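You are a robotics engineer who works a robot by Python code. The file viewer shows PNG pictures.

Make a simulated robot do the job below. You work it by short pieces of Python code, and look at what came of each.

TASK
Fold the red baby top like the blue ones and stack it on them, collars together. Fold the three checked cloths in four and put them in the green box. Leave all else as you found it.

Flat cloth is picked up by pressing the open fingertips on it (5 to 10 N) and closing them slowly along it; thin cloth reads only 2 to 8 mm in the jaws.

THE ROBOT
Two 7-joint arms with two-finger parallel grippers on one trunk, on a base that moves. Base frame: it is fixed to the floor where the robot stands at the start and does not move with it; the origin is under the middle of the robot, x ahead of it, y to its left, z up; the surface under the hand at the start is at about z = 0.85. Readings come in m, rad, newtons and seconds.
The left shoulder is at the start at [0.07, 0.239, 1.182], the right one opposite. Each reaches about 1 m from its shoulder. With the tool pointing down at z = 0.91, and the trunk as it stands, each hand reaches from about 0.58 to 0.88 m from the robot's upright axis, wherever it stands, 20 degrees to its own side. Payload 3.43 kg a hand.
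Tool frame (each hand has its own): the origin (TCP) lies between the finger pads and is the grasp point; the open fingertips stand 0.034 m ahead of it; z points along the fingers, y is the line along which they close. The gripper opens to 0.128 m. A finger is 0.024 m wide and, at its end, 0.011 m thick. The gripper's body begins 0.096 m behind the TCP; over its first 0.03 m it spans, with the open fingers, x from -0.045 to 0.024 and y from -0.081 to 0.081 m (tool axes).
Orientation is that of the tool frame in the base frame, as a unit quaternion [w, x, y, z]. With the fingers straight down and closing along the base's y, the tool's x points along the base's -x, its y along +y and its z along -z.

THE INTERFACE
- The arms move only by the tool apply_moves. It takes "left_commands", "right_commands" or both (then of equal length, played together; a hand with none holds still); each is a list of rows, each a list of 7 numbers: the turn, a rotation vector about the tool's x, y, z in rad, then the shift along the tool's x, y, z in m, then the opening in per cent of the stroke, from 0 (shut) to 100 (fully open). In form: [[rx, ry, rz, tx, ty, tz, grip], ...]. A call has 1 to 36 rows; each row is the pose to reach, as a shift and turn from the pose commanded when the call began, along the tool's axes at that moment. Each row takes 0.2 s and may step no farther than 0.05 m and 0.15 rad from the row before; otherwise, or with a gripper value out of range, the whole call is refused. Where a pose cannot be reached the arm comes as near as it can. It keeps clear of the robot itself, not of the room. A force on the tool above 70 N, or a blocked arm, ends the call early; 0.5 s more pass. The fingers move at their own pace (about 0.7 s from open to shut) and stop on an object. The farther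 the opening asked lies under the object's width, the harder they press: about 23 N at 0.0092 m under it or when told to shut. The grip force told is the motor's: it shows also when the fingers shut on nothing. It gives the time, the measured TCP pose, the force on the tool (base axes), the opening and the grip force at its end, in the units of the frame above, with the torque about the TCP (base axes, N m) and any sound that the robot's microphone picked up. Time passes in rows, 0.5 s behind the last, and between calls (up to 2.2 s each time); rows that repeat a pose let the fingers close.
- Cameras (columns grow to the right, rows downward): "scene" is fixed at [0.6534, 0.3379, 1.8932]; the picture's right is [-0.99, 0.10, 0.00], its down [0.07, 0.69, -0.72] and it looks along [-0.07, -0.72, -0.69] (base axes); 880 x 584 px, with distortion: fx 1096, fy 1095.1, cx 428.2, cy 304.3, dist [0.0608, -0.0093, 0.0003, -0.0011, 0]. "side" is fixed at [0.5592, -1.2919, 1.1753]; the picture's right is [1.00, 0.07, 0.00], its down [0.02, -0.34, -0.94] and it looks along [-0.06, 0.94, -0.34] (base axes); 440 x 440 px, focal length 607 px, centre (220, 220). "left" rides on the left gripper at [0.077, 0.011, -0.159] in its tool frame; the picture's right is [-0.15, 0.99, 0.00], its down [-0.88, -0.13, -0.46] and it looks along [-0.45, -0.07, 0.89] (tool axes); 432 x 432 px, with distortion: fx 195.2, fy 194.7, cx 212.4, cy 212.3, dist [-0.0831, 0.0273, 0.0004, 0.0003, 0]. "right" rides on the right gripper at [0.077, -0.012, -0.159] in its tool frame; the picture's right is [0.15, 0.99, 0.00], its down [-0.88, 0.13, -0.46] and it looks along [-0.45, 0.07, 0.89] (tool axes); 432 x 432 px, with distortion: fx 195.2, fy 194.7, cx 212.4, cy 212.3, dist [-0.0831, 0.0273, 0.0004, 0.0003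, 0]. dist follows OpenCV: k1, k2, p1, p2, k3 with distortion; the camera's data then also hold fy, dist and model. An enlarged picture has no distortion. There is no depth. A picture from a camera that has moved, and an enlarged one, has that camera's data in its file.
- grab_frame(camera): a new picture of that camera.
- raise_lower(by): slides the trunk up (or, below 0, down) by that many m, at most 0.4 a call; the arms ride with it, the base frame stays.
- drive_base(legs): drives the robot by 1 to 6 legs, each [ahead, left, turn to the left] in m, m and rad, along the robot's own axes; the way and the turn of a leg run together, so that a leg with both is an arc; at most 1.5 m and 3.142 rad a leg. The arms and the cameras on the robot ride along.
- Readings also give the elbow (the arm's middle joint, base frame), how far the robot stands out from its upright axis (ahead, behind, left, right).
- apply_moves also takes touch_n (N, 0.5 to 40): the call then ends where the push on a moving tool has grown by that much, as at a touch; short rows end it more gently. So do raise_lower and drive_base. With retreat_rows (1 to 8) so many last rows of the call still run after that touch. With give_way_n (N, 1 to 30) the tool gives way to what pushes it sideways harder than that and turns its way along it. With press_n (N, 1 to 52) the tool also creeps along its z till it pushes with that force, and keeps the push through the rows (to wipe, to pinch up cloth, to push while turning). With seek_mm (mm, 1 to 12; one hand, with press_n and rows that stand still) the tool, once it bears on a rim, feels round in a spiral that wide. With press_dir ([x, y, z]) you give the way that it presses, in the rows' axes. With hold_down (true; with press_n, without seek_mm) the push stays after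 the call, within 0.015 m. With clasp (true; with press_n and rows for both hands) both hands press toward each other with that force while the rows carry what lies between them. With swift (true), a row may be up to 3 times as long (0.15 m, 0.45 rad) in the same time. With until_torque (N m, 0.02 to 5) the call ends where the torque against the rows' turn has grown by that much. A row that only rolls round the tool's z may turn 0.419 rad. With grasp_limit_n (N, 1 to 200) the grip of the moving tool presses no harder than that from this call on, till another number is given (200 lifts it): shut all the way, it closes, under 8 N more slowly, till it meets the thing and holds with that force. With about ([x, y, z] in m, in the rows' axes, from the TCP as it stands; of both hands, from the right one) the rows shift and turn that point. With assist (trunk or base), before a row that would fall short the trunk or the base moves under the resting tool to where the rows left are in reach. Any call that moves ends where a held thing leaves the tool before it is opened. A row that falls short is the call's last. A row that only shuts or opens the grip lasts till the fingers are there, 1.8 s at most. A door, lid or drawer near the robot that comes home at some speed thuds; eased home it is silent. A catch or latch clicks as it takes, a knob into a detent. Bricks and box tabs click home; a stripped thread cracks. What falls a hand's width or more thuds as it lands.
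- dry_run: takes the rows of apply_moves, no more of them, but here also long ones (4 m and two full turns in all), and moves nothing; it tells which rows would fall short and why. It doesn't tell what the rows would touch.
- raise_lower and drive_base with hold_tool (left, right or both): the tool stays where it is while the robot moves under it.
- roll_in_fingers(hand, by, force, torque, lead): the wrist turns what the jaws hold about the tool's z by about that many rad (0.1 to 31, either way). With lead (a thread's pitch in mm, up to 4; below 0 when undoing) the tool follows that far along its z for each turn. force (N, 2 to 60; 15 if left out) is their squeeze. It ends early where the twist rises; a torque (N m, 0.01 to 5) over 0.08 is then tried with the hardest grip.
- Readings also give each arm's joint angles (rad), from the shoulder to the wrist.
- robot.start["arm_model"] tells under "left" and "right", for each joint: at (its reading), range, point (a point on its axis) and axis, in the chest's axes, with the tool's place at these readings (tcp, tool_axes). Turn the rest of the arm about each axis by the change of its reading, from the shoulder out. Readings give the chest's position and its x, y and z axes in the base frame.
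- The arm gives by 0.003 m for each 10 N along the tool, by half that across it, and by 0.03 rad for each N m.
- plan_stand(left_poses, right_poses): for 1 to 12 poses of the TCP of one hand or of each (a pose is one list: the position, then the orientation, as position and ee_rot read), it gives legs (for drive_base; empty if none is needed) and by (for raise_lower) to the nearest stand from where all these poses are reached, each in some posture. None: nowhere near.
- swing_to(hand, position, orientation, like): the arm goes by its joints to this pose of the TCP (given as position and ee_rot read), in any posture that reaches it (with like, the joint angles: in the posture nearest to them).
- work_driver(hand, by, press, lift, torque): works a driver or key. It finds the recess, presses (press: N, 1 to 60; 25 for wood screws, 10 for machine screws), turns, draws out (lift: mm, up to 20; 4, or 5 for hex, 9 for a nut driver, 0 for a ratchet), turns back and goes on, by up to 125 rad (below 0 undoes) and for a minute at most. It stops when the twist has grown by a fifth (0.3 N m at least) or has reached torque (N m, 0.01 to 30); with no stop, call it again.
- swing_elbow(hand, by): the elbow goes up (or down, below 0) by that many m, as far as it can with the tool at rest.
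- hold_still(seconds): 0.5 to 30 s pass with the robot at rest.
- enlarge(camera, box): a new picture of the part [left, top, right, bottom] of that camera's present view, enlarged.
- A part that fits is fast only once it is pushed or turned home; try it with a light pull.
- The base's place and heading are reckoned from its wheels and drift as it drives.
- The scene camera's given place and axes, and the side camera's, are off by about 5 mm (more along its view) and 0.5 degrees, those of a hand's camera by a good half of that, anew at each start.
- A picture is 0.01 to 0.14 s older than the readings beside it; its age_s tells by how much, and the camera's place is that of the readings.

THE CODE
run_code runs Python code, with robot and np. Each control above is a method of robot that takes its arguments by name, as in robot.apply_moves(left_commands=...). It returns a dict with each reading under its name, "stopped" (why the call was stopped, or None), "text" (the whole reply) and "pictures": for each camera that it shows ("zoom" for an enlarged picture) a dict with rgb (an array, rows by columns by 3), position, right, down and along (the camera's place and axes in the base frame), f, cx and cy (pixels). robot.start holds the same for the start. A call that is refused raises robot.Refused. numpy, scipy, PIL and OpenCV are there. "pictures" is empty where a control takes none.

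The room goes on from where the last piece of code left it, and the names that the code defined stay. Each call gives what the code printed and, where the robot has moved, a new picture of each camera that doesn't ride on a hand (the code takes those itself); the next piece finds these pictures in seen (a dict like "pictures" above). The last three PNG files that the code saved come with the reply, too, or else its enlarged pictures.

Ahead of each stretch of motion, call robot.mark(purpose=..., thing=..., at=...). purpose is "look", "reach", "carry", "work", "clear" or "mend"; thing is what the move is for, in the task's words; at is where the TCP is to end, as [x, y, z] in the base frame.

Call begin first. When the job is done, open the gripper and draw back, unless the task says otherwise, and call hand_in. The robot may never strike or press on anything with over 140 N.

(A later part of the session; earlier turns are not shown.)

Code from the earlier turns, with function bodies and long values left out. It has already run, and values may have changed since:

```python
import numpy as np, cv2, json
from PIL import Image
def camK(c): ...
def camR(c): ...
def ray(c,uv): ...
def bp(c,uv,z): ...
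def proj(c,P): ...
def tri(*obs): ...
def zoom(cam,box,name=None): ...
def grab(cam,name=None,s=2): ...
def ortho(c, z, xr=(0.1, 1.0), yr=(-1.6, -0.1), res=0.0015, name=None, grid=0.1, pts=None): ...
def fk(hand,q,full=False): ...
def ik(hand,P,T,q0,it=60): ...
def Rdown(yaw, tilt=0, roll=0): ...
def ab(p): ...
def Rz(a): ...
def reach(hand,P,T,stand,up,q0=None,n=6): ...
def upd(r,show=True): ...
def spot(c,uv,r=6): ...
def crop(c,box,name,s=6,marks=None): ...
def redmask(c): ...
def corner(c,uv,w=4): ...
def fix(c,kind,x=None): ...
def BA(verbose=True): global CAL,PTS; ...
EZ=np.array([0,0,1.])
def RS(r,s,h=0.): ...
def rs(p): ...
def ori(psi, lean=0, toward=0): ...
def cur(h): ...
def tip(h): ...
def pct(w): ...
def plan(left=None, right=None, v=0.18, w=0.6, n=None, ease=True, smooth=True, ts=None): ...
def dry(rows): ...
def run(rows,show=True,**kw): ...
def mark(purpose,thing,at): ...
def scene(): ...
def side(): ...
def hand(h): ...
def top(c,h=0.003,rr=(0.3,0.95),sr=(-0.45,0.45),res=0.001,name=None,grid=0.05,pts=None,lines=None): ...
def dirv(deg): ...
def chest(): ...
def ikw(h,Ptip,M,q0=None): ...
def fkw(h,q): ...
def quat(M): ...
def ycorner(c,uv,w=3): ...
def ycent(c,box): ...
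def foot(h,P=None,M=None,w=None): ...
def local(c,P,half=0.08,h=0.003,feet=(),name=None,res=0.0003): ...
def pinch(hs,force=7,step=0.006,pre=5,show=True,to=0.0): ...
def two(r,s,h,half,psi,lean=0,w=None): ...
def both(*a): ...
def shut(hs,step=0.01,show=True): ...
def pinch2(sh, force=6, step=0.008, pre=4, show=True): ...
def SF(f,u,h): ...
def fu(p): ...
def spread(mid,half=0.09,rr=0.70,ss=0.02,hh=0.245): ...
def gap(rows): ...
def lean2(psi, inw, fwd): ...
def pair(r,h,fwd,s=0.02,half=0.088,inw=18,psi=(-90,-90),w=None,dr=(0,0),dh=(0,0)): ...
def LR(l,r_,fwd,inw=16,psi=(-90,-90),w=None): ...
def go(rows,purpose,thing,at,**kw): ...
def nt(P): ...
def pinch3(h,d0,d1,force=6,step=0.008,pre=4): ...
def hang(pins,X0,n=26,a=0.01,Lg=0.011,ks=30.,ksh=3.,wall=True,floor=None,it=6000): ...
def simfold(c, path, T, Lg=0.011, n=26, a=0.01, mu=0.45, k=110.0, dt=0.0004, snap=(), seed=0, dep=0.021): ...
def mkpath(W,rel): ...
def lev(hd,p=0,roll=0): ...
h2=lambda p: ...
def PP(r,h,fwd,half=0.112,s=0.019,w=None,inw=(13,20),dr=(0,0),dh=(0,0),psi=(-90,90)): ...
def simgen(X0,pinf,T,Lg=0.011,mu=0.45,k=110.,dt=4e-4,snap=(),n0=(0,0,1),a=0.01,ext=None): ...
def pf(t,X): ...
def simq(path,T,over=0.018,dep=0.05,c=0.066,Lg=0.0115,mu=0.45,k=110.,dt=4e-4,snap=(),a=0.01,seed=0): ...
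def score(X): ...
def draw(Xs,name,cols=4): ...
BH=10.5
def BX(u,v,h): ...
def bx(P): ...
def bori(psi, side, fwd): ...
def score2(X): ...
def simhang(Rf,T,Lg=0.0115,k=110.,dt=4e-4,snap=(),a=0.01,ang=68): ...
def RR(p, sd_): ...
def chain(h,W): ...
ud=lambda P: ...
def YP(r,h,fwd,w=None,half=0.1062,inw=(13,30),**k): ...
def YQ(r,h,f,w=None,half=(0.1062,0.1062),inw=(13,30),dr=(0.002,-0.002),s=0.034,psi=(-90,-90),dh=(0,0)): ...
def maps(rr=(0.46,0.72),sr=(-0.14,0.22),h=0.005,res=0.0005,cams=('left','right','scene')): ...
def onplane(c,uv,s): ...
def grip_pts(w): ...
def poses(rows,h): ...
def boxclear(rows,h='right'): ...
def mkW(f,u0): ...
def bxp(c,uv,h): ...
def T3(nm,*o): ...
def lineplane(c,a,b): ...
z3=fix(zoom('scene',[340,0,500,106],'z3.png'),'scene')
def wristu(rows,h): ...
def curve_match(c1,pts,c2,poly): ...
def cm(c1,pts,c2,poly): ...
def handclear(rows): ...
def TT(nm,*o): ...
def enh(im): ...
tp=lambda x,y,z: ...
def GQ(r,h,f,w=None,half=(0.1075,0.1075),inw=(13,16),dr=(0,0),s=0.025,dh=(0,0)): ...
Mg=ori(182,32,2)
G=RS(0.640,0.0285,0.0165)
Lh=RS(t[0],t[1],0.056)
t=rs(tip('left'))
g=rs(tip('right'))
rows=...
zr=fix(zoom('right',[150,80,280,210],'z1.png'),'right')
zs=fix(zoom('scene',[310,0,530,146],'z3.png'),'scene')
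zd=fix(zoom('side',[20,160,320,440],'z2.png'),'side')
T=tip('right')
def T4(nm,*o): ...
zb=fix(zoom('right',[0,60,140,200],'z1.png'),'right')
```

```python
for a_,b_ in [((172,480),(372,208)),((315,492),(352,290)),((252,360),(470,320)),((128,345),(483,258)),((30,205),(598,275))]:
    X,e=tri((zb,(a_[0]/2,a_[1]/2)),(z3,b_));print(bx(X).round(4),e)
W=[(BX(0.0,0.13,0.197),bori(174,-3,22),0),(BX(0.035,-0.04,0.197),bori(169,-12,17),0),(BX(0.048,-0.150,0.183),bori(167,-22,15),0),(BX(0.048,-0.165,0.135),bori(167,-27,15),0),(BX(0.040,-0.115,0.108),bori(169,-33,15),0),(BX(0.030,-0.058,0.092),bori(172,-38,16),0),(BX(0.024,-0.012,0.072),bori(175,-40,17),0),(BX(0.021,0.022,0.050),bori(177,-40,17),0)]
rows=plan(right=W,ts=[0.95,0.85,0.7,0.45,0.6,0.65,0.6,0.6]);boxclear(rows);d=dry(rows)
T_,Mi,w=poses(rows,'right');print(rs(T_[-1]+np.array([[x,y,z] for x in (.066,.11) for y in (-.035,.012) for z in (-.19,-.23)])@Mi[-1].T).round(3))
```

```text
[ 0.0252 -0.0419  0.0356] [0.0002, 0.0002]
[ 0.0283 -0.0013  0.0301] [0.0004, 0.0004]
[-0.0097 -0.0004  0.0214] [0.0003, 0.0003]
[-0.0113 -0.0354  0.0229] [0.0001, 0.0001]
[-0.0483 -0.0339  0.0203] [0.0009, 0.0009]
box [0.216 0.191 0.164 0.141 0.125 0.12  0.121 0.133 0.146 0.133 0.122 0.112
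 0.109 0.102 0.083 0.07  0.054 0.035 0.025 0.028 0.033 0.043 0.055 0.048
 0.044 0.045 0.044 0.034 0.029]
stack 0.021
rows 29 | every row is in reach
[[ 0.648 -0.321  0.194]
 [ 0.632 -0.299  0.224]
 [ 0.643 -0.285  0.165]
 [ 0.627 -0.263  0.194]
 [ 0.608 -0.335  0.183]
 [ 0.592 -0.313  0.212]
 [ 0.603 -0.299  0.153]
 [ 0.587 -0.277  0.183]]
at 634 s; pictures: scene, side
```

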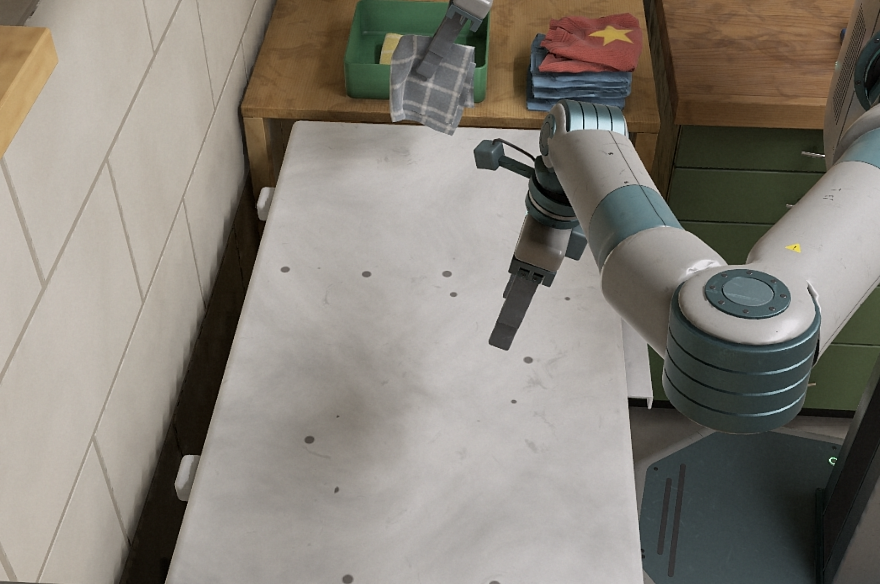

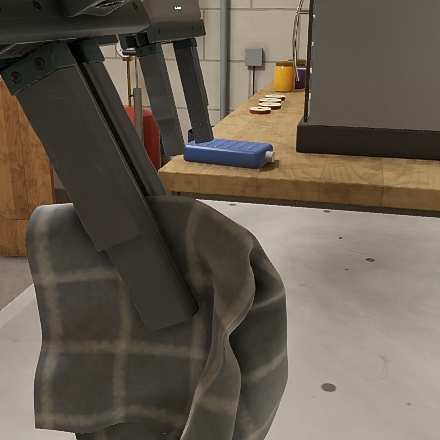

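```python
W=[(BX(0.0,0.13,0.197),bori(174,-3,22),0),(BX(0.035,-0.04,0.197),bori(169,-12,17),0),(BX(0.048,-0.155,0.180),bori(167,-22,15),0),(BX(0.050,-0.174,0.128),bori(167,-27,15),0),(BX(0.042,-0.120,0.107),bori(169,-33,15),0),(BX(0.032,-0.068,0.095),bori(172,-37,16),0)]
rows=plan(right=W,ts=[0.95,0.85,0.75,0.5,0.65,0.65]);boxclear(rows)
r=go(rows,'carry','grey checked cloth',W[-1][0])
zr=fix(zoom('right',[120,60,300,240],'z1.png'),'right');zs=fix(zoom('scene',[340,0,500,106],'z3.png'),'scene')
Image.fromarray(enh(zr['rgb'])).save('b.png')
```

```text
box [0.216 0.192 0.165 0.142 0.126 0.12  0.12  0.132 0.147 0.135 0.123 0.113
 0.109 0.106 0.094 0.078 0.069 0.054 0.035 0.024 0.024 0.029 0.034 0.038]
stack 0.075
rows 24 | every row is in reach
t 640.0 stop:None
  left [ 0.4713 -0.5493  1.0377] F [-0.6 -0.6 -1.3] w 0.0683 gf 0.1 q [ 1.84  1.24 -1.93  2.44 -1.83  1.36  1.23]
  right [ 0.536  -1.4038  0.9688] F [ 1.5 -0.7 -1. ] w 0.0027 gf 7.4 q [ 1.68  0.62 -2.15  1.3  -2.09  1.19 -2.35]
  tip right [ 0.8077 -0.4641  0.0942]
at 640 s; pictures: scene, side, z1.png, z3.png, b.png
```

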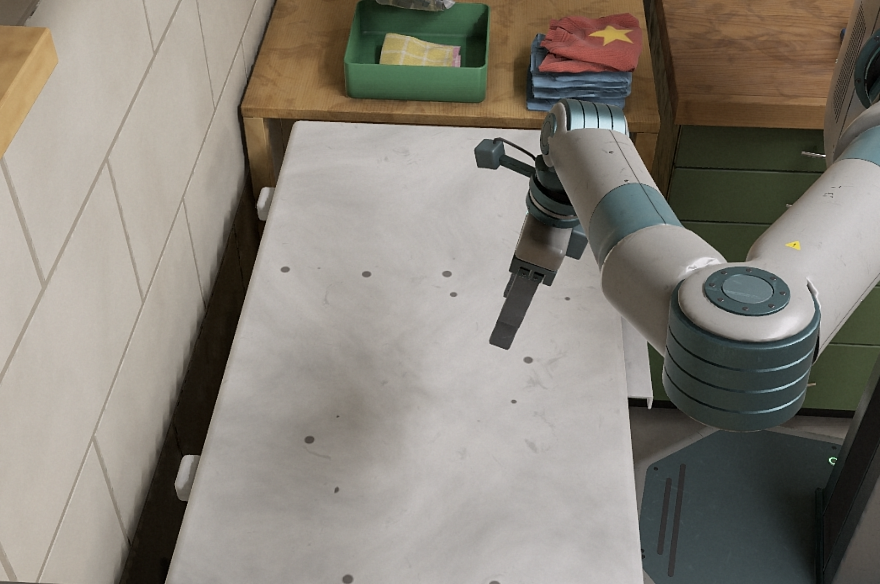

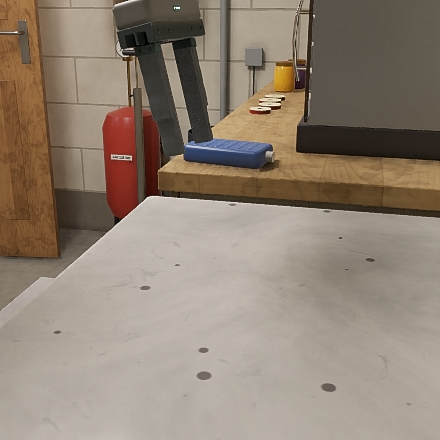

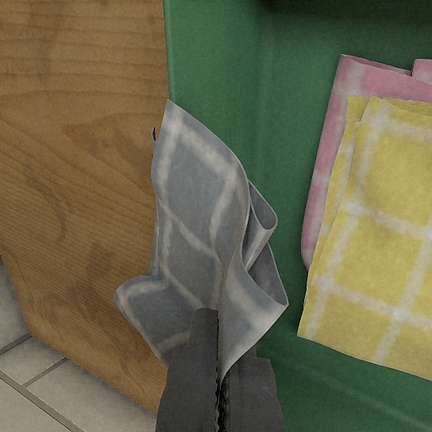

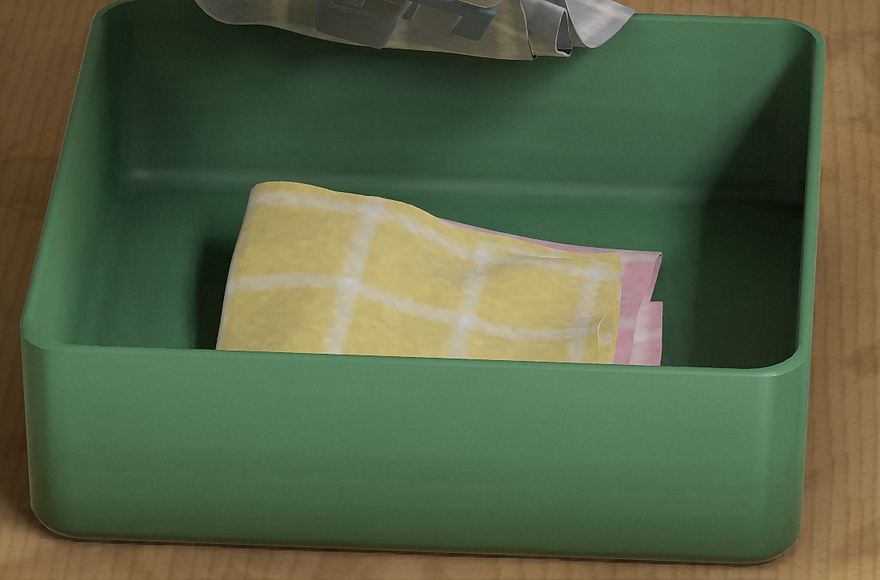

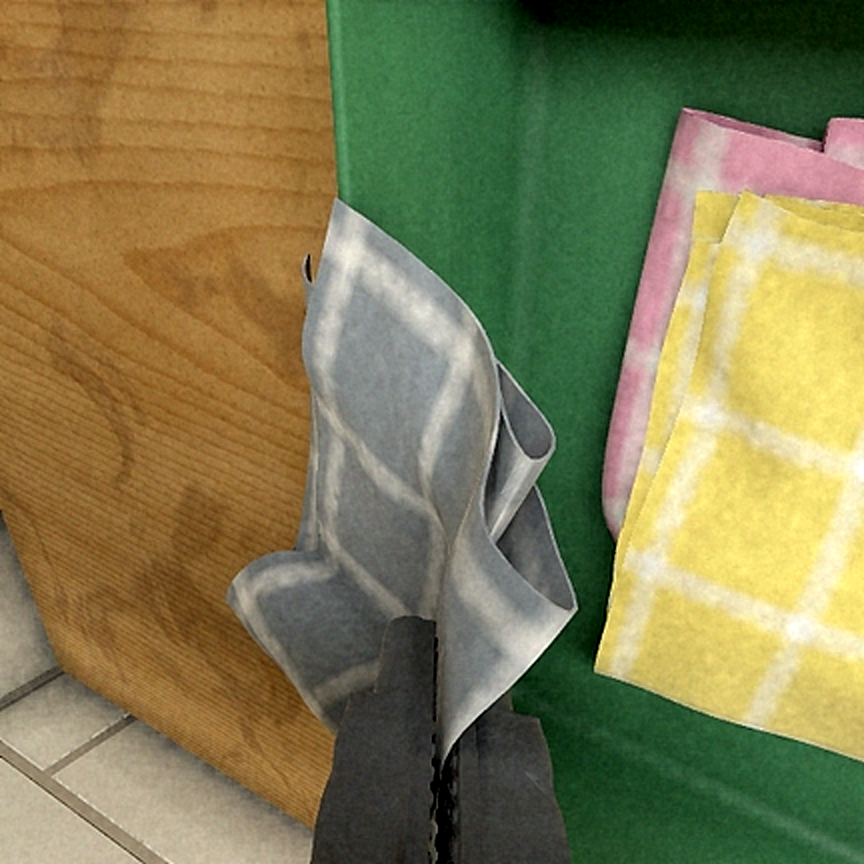

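```python
W=[(BX(0.026,-0.018,0.076),bori(174,-40,17),0),(BX(0.022,0.020,0.052),bori(176,-41,17),0)]
rows=plan(right=W,ts=[0.65,0.65]);boxclear(rows)
r=go(rows,'carry','grey checked cloth',W[-1][0])
zr=fix(zoom('right',[120,60,300,240],'z1.png'),'right');zs=fix(zoom('scene',[340,0,500,106],'z3.png'),'scene')
Image.fromarray(enh(zr['rgb'])).save('b.png')
```

```text
box [0.042 0.052 0.05  0.045 0.045 0.046 0.036 0.03 ]
stack 0.022
rows 8 | every row is in reach
t 642.2 stop:None
  left [ 0.4713 -0.5491  1.0377] F [-0.6 -0.9 -1.2] w 0.0683 gf 0.1 q [ 1.84  1.24 -1.93  2.44 -1.83  1.36  1.23]
  right [ 0.5401 -1.3134  0.9251] F [ 1.1  0.  -0.5] w 0.0027 gf 7.2 q [ 1.61  0.5  -2.19  1.41 -2.19  1.31 -2.17]
  tip right [ 0.7823 -0.3791  0.052 ]
at 642 s; pictures: scene, side, z1.png, z3.png, b.png
```

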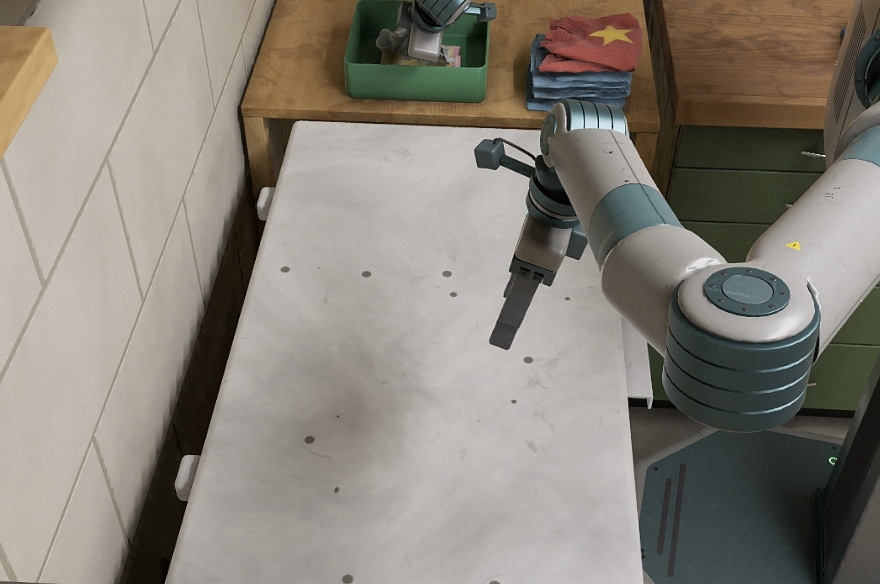

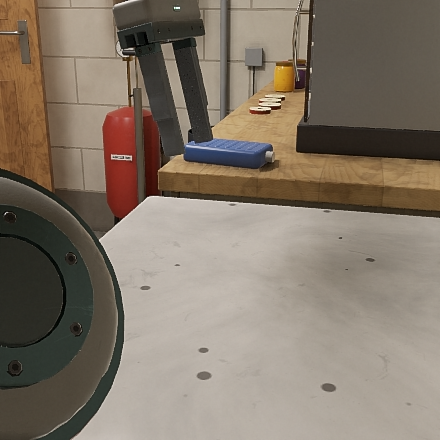

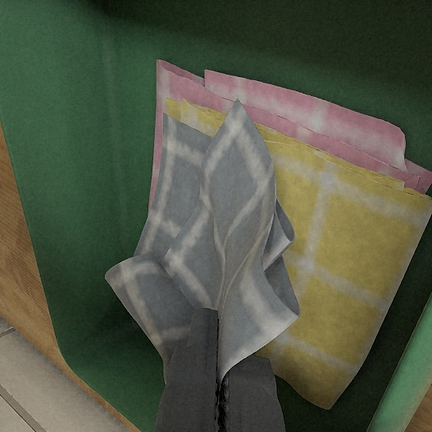

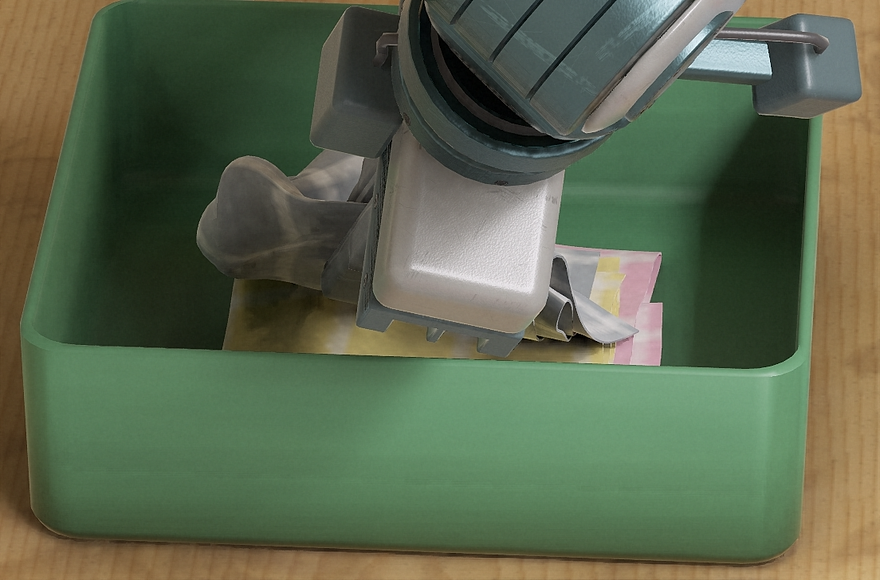

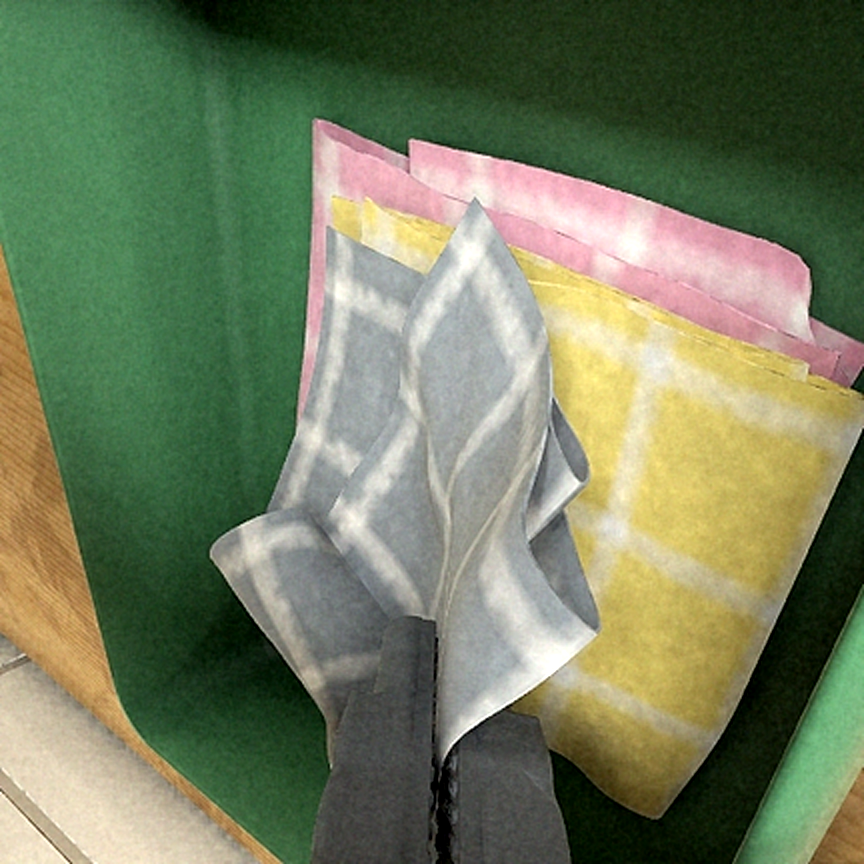

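```python
t=tip('right');M=cur('right')[1];z=M[:,2];vv=dirv(BH+90)
W=[(t-0.003*z+0.002*vv,None,0.016),(t-0.024*z+0.005*vv-0.001*EZ,None,0.018),(t-0.052*z+0.006*vv,bori(176,-38,17),0.018),(BX(-0.004,0.082,0.125),bori(177,-30,16),0.03),(BX(-0.03,0.115,0.17),bori(180,-16,14),0.05)]
rows=plan(right=W,ts=[0.55,0.45,0.45,0.55,0.7]);boxclear(rows)
r=go(rows,'clear','grey checked cloth',W[-1][0])
zr=fix(zoom('right',[40,40,260,260],'z1.png'),'right');zs=fix(zoom('scene',[340,0,500,106],'z3.png'),'scene')
Image.fromarray(enh(zr['rgb'])).save('b.png')
```

```text
box [0.028 0.026 0.022 0.021 0.019 0.02  0.019 0.026 0.025 0.029 0.04  0.055
 0.072 0.086 0.093]
stack 0.023
rows 15 | every row is in reach
t 654.6 stop:None
  left [ 0.4713 -0.5492  1.0377] F [-0.6 -0.5 -1.2] w 0.0683 gf 0.1 q [ 1.84  1.24 -1.93  2.44 -1.83  1.36  1.23]
  right [ 0.5024 -1.224   1.05  ] F [ 0.9  0.1 -1.8] w 0.0511 gf 0.1 q [ 1.82  0.68 -1.97  1.69 -1.79  1.34 -2.31]
  tip right [ 0.7133 -0.2956  0.1698]
at 655 s; pictures: scene, side, z1.png, z3.png, b.png
```

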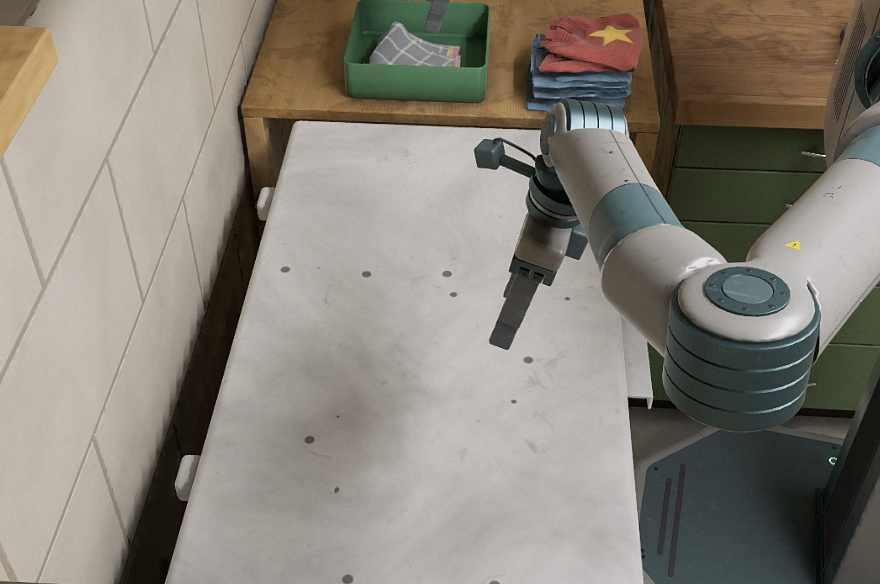

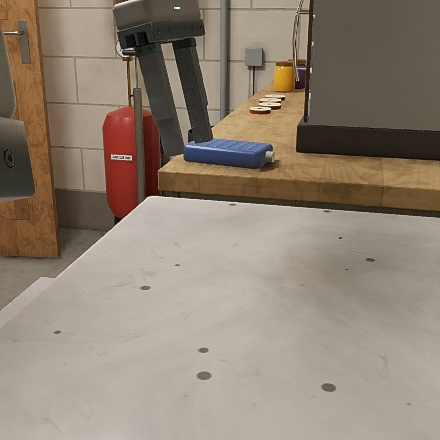

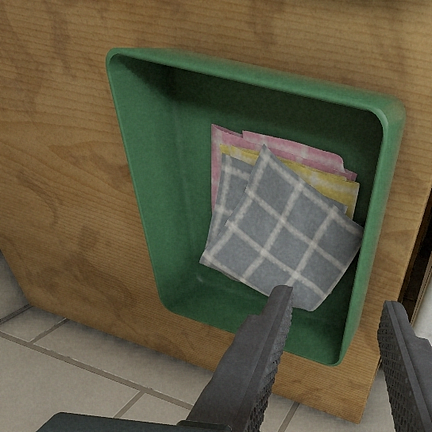

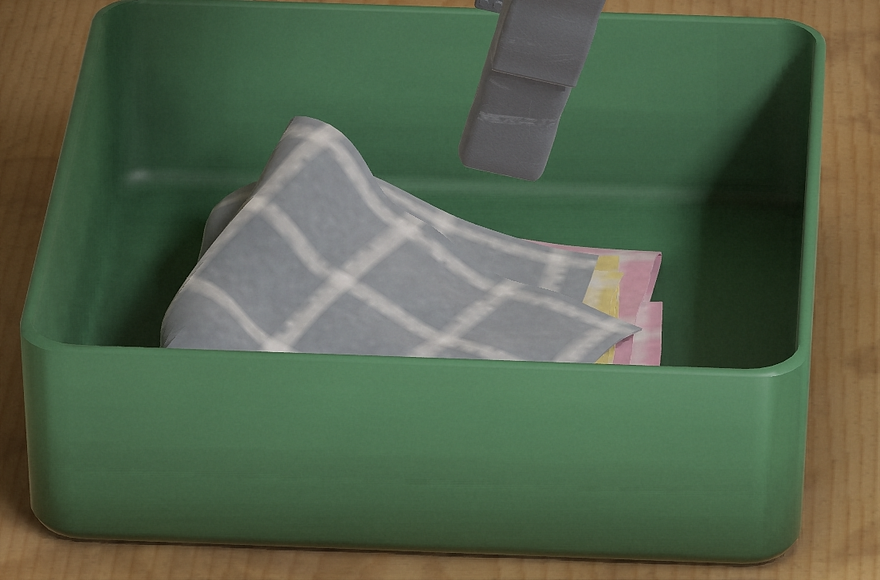

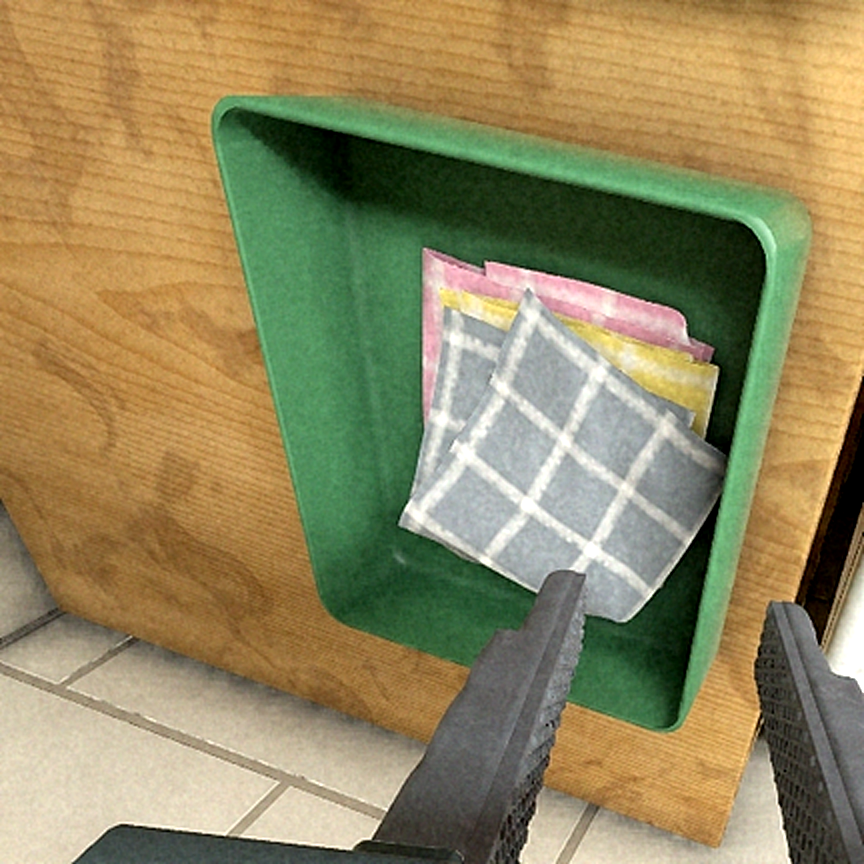

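```python
zr=fix(zoom('right',[132,100,232,200],'z1.png'),'right');zs=fix(zoom('scene',[362,10,470,81],'z3.png'),'scene')
Image.fromarray(enh(zr['rgb'])).save('b.png')
```

```text
at 655 s; pictures: z1.png, z3.png, b.png
```

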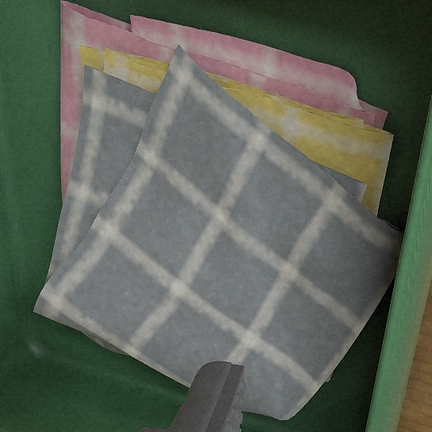

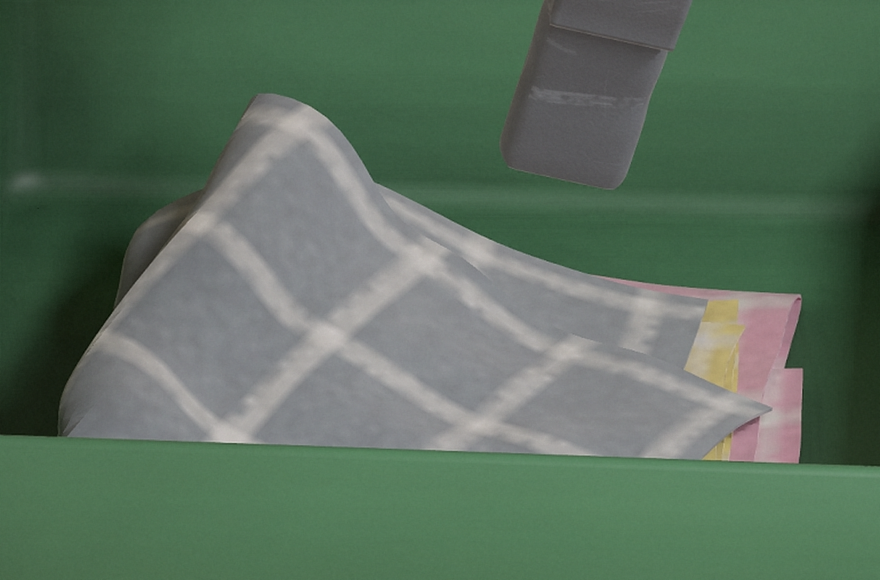

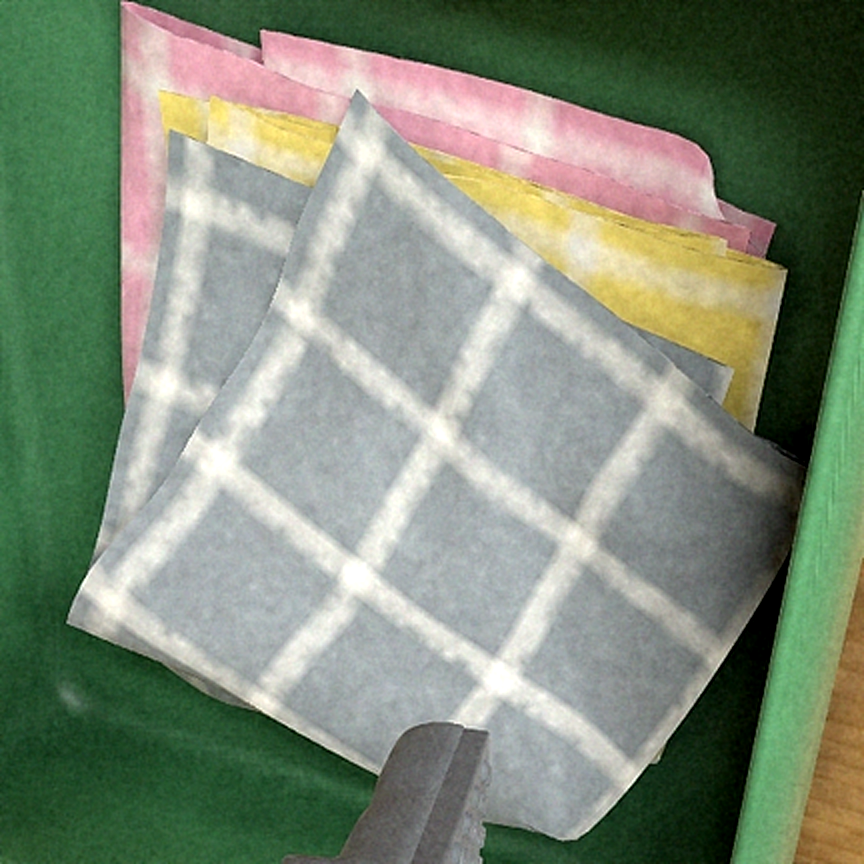

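```python
for nm,a_,b_ in [('top corner',(358,90),(772,409)),('2nd corner',(169,131),(708,300)),('far -v',(105,603),(300,125)),('x',(215,460),(425,262)),('x',(297,313),(570,352)),('x',(363,155),(718,408)),('x',(355,578),(325,337)),('x',(440,430),(480,425)),('x',(497,677),(228,435)),('x',(262,700),(205,222)),('2nd x',(190,205),(645,305))]:
    X,e=tri((zr,(a_[0]/2,a_[1]/2)),(zs,b_));print(nm,bx(X).round(4),e)
for nm,uv,h in [('ridge near',(808,465),0.04),('inner ridge',(733,370),0.028),('apex',(570,840),0.04),('yellow ridge',(787,268),0.022),('x',(670,400),0.035),('x',(580,545),0.04)]: print(nm,bxp(zr,np.array(uv)/2,h))
```

```text
top corner [-0.0643 -0.0099  0.0148] [0.0004, 0.0004]
2nd corner [-0.0476 -0.0524  0.0158] [0.0004, 0.0004]
far -v [ 0.0419 -0.049   0.0572] [0.0007, 0.0007]
x [ 0.0133 -0.0347  0.0329] [0.0004, 0.0004]
x [-0.0194 -0.0207  0.0204] [0.0005, 0.0005]
x [-0.0527 -0.0083  0.0154] [0.0003, 0.0003]
x [0.0316 0.0003 0.0339] [0.0, 0.0]
x [-0.003   0.0143  0.0223] [0.0, 0.0]
x [0.049  0.0345 0.0294] [0.0003, 0.0003]
x [ 0.0586 -0.0133  0.0526] [0.0, 0.0]
2nd x [-0.034  -0.048   0.0165] [0.0003, 0.0003]
ridge near [-0.026  0.099  0.04 ]
inner ridge [-0.035  0.078  0.028]
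apex [0.08 0.06 0.04]
yellow ridge [-0.054  0.084  0.022]
x [-0.029  0.068  0.035]
x [0.004 0.055 0.04 ]
at 655 s; pictures: none, as the robot has not moved
```

```python
P0=BX(-0.043,0.004,0.024)
rows=plan(right=[(BX(-0.038,0.04,0.115),bori(176,-6,6),0.02),(BX(-0.043,0.007,0.06),bori(173,0,0),0.0),(P0,bori(173,0,0),0.0)],ts=[0.7,0.6,0.55]);boxclear(rows)
r=go(rows,'mend','grey checked cloth',P0)
zr=fix(zoom('right',[100,60,340,300],'z1.png'),'right');zs=fix(zoom('scene',[362,10,490,95],'z3.png'),'scene')
Image.fromarray(enh(zr['rgb'])).save('b.png')
```

```text
box [0.085 0.071 0.06  0.058 0.062 0.061 0.059 0.058 0.055 0.055 0.055]
stack 0.089
rows 11 | every row is in reach
t 657.4 stop:None
  left [ 0.4712 -0.5495  1.0378] F [-1.1  0.3 -1.1] w 0.0683 gf 0.1 q [ 1.84  1.24 -1.93  2.44 -1.83  1.36  1.23]
  right [ 0.479  -1.343   0.9065] F [-0.7 -0.4 -0.8] w 0.0000 gf 18.5 q [ 1.53  0.72 -1.92  1.13 -1.44  1.22 -2.81]
  tip right [ 0.7209 -0.4083  0.024 ]
at 657 s; pictures: scene, side, z1.png, z3.png, b.png
```

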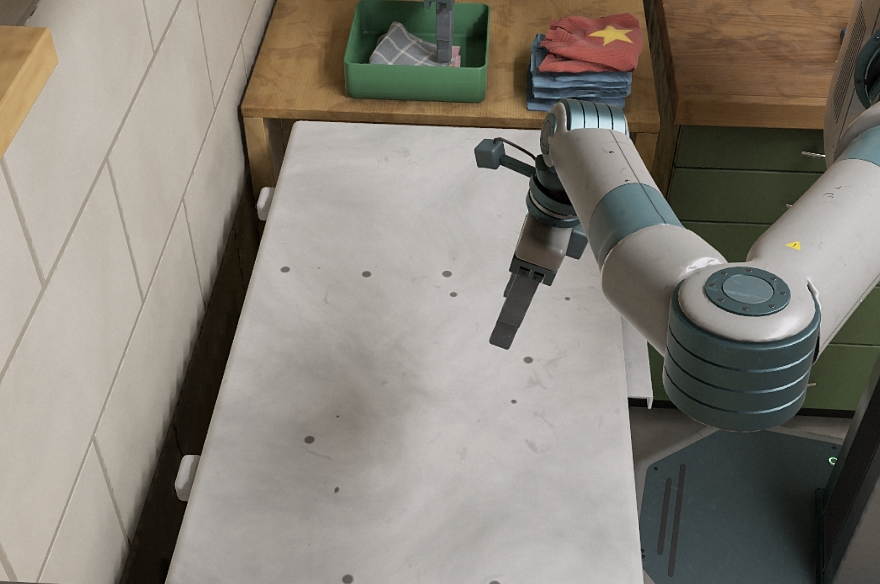

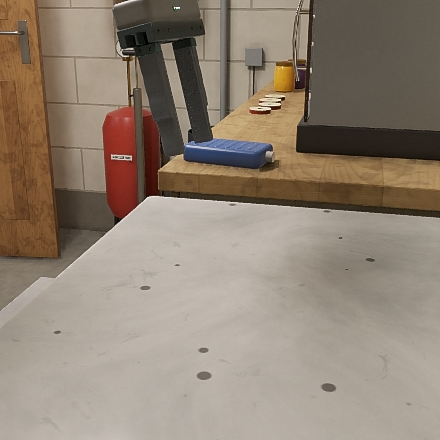

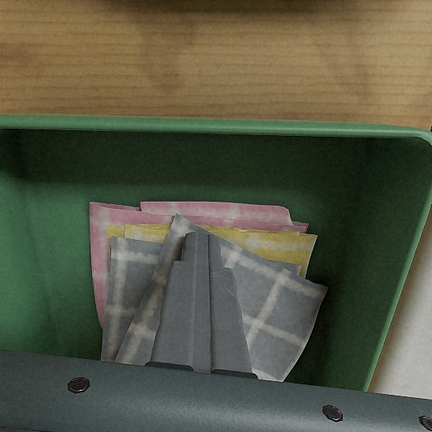

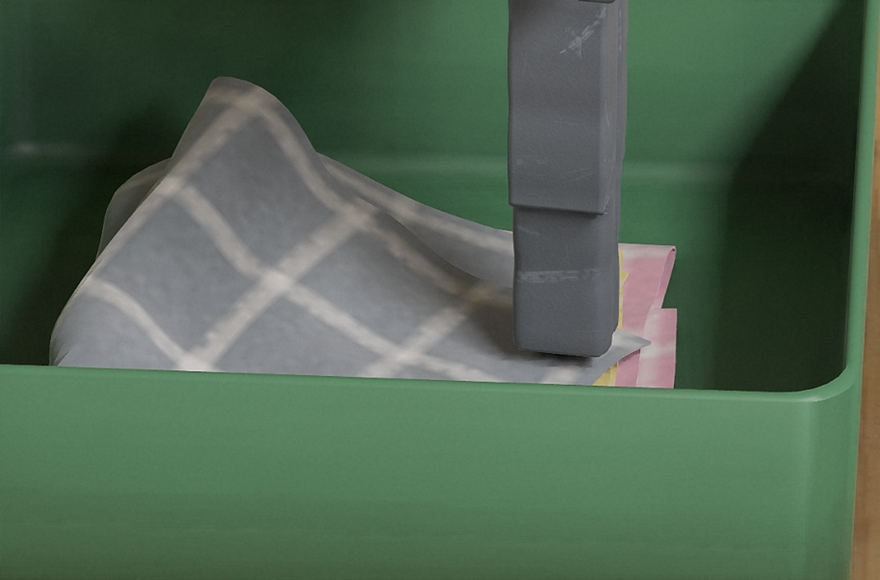

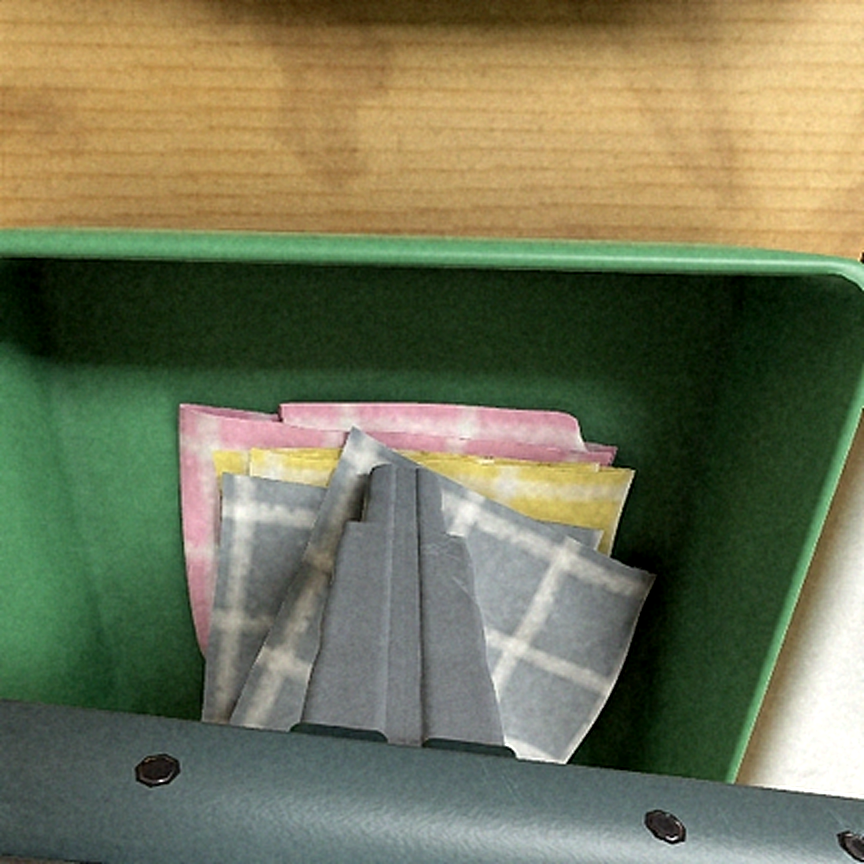

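```python
M=cur('right')[1];d0=-0.004*EZ;dd=0.012*dirv(BH)-0.031*dirv(BH+90)
rws=[[0,0,0]+(d0@M).tolist()+[0]]*4
for f in np.linspace(0,1,8)[1:]:
    rws.append([0,0,-np.radians(5)*f]+((d0+f*dd)@M).tolist()+[0])
rows={'right_commands':rws};dry(rows)
mark('mend','grey checked cloth',tip('right')+dd-0.01*EZ);r=run(rows,press_n=3);print(bx(tip('right')))
zr=fix(zoom('right',[100,60,340,300],'z1.png'),'right');zs=fix(zoom('scene',[362,10,490,95],'z3.png'),'scene')
Image.fromarray(enh(zr['rgb'])).save('b.png')
```

```text
rows 11 | every row is in reach
t 660.1 stop:None
  left [ 0.4712 -0.5494  1.0377] F [-0.7 -0.4 -1.4] w 0.0683 gf 0.1 q [ 1.84  1.24 -1.93  2.44 -1.83  1.36  1.23]
  right [ 0.4858 -1.3741  0.8956] F [-1.3  0.8  2.7] w 0.0000 gf 17.6 q [ 1.49  0.69 -1.89  0.98 -1.42  1.23 -3.01]
  tip right [ 0.7376 -0.4354  0.0131]
[-0.0317 -0.0265  0.0131]
at 660 s; pictures: scene, side, z1.png, z3.png, b.png
```

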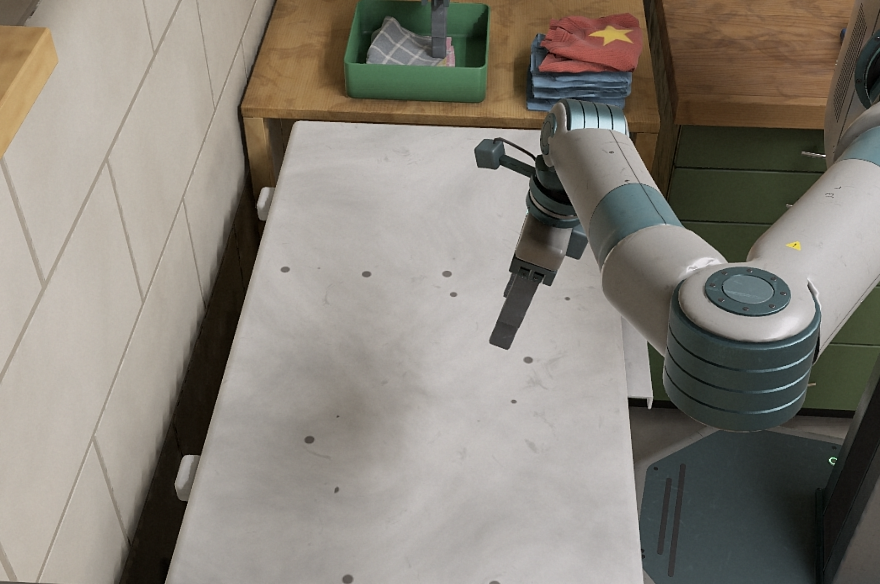

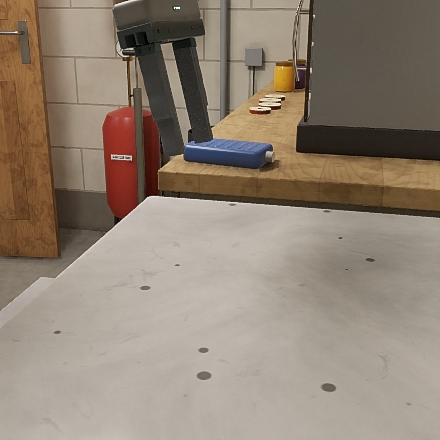

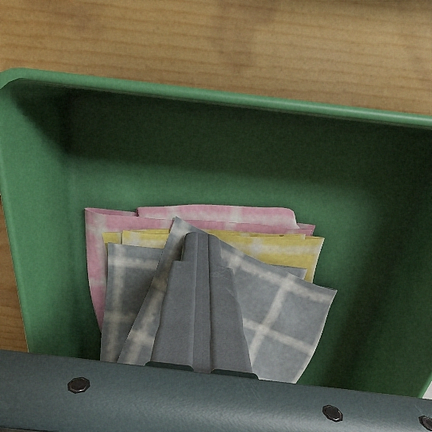

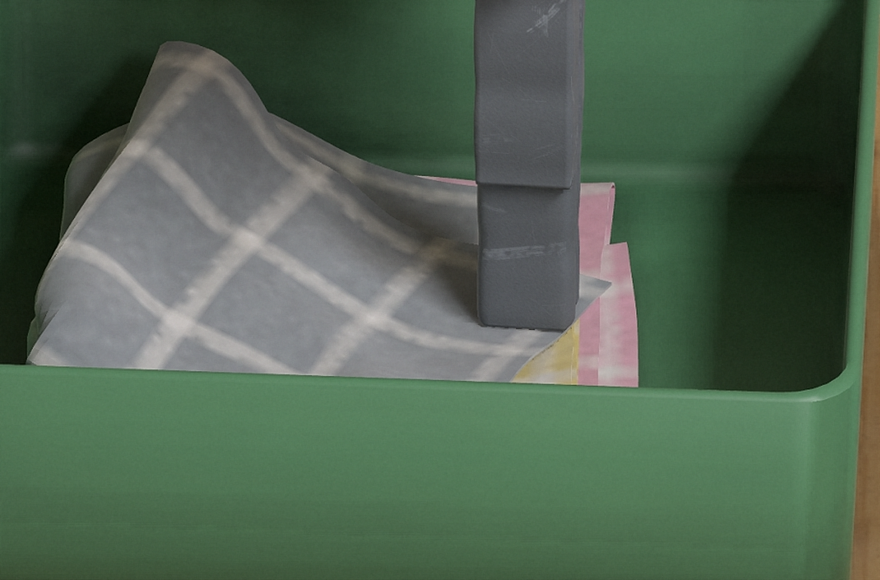

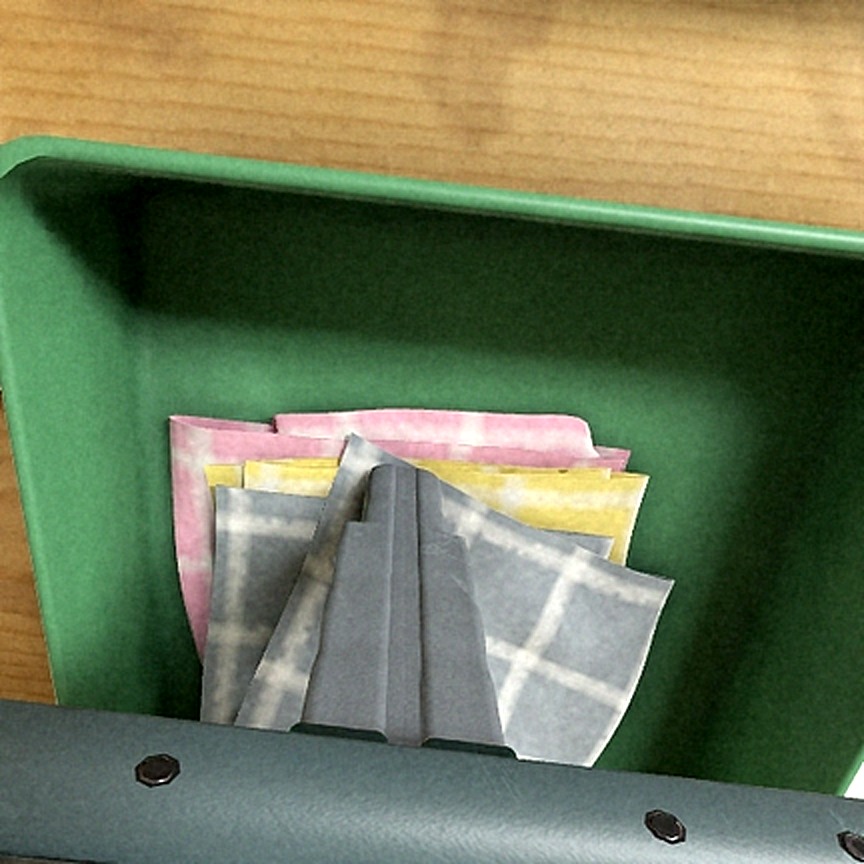

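```python
def boxmap(c,h,name,ur=(-0.12,0.12),vr=(-0.12,0.12),res=0.0003,feet=()):
    U,V=np.meshgrid(np.arange(ur[1],ur[0],-res),np.arange(vr[1],vr[0],-res),indexing='ij')
    P=BX(0,0,h)+U[...,None]*dirv(BH)+V[...,None]*dirv(BH+90)
    uv=proj(c,P.reshape(-1,3)).reshape(U.shape+(2,)).astype(np.float32)
    im=cv2.remap(c['rgb'],uv[...,0],uv[...,1],cv2.INTER_CUBIC);im=(255*(im/255.)**0.75).astype(np.uint8).copy()
    for g_ in np.arange(-0.12,0.121,0.02):
        y=int(round((ur[1]-g_)/res));x=int(round((vr[1]-g_)/res))
        cv2.line(im,(0,y),(12,y),(0,255,255),1);cv2.putText(im,f'{g_:.2f}',(14,y+4),0,0.4,(0,255,255),1);cv2.line(im,(x,0),(x,12),(0,255,255),1);cv2.putText(im,f'{g_:.2f}',(x-16,24),0,0.4,(0,255,255),1)
        for g2 in np.arange(-0.12,0.121,0.02): cv2.circle(im,(int(round((vr[1]-g2)/res)),y),1,(0,255,255),-1)
    for f in feet:
        q=np.array([bx(p) for p in f]);cv2.polylines(im,[np.c_[(vr[1]-q[:,1])/res,(ur[1]-q[:,0])/res].round().astype(np.int32)],True,(255,0,0),1)
    Image.fromarray(im).save(name);return im
def pairpose(Bc,w,ang,fwd=0):
    # Bc: box u,v of the pinning fingertip; the other lies w+0.011 away toward +v, turned by ang
    e=np.array([-np.sin(np.radians(ang)),np.cos(np.radians(ang))]);c=np.array(Bc)+e*(w+0.011)/2
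    return c,e,bori(180+ang,0,fwd) if fwd==0 else ori(180+ang+BH,fwd,BH+ang)
c,e,Mx=pairpose((-0.017,-0.077),0.048,18)
boxmap(zr,0.016,'b.png',feet=foot('right',BX(c[0],c[1],0.016),Mx,0.048))
for fwd in (0,8,14):
    c,e,Mx=pairpose((-0.017,-0.077),0.048,18,fwd);print(fwd,end=' ');chain('right',[(BX(c[0],c[1],0.03),Mx),(BX(c[0]+0.004,c[1]-0.014,0.015),Mx)])
```

```text
0 right hand would fall short: row 1, 2 (row 1: joint 7 at its end (1 is at the shoulder); short by 0.029 m and 0.367 rad; another posture of the arm reaches the last pose; with assist the robot looks f
8 right hand would fall short: row 1, 2 (row 1: joint 7 at its end (1 is at the shoulder); short by 0.029 m and 0.384 rad; another posture of the arm reaches the last pose; with assist the robot looks f
14 right hand would fall short: row 1, 2 (row 1: joint 7 at its end (1 is at the shoulder); short by 0.03 m and 0.436 rad; another posture of the arm reaches the last pose; with assist the robot looks fo
at 660 s; pictures: scene, side, b.png
```

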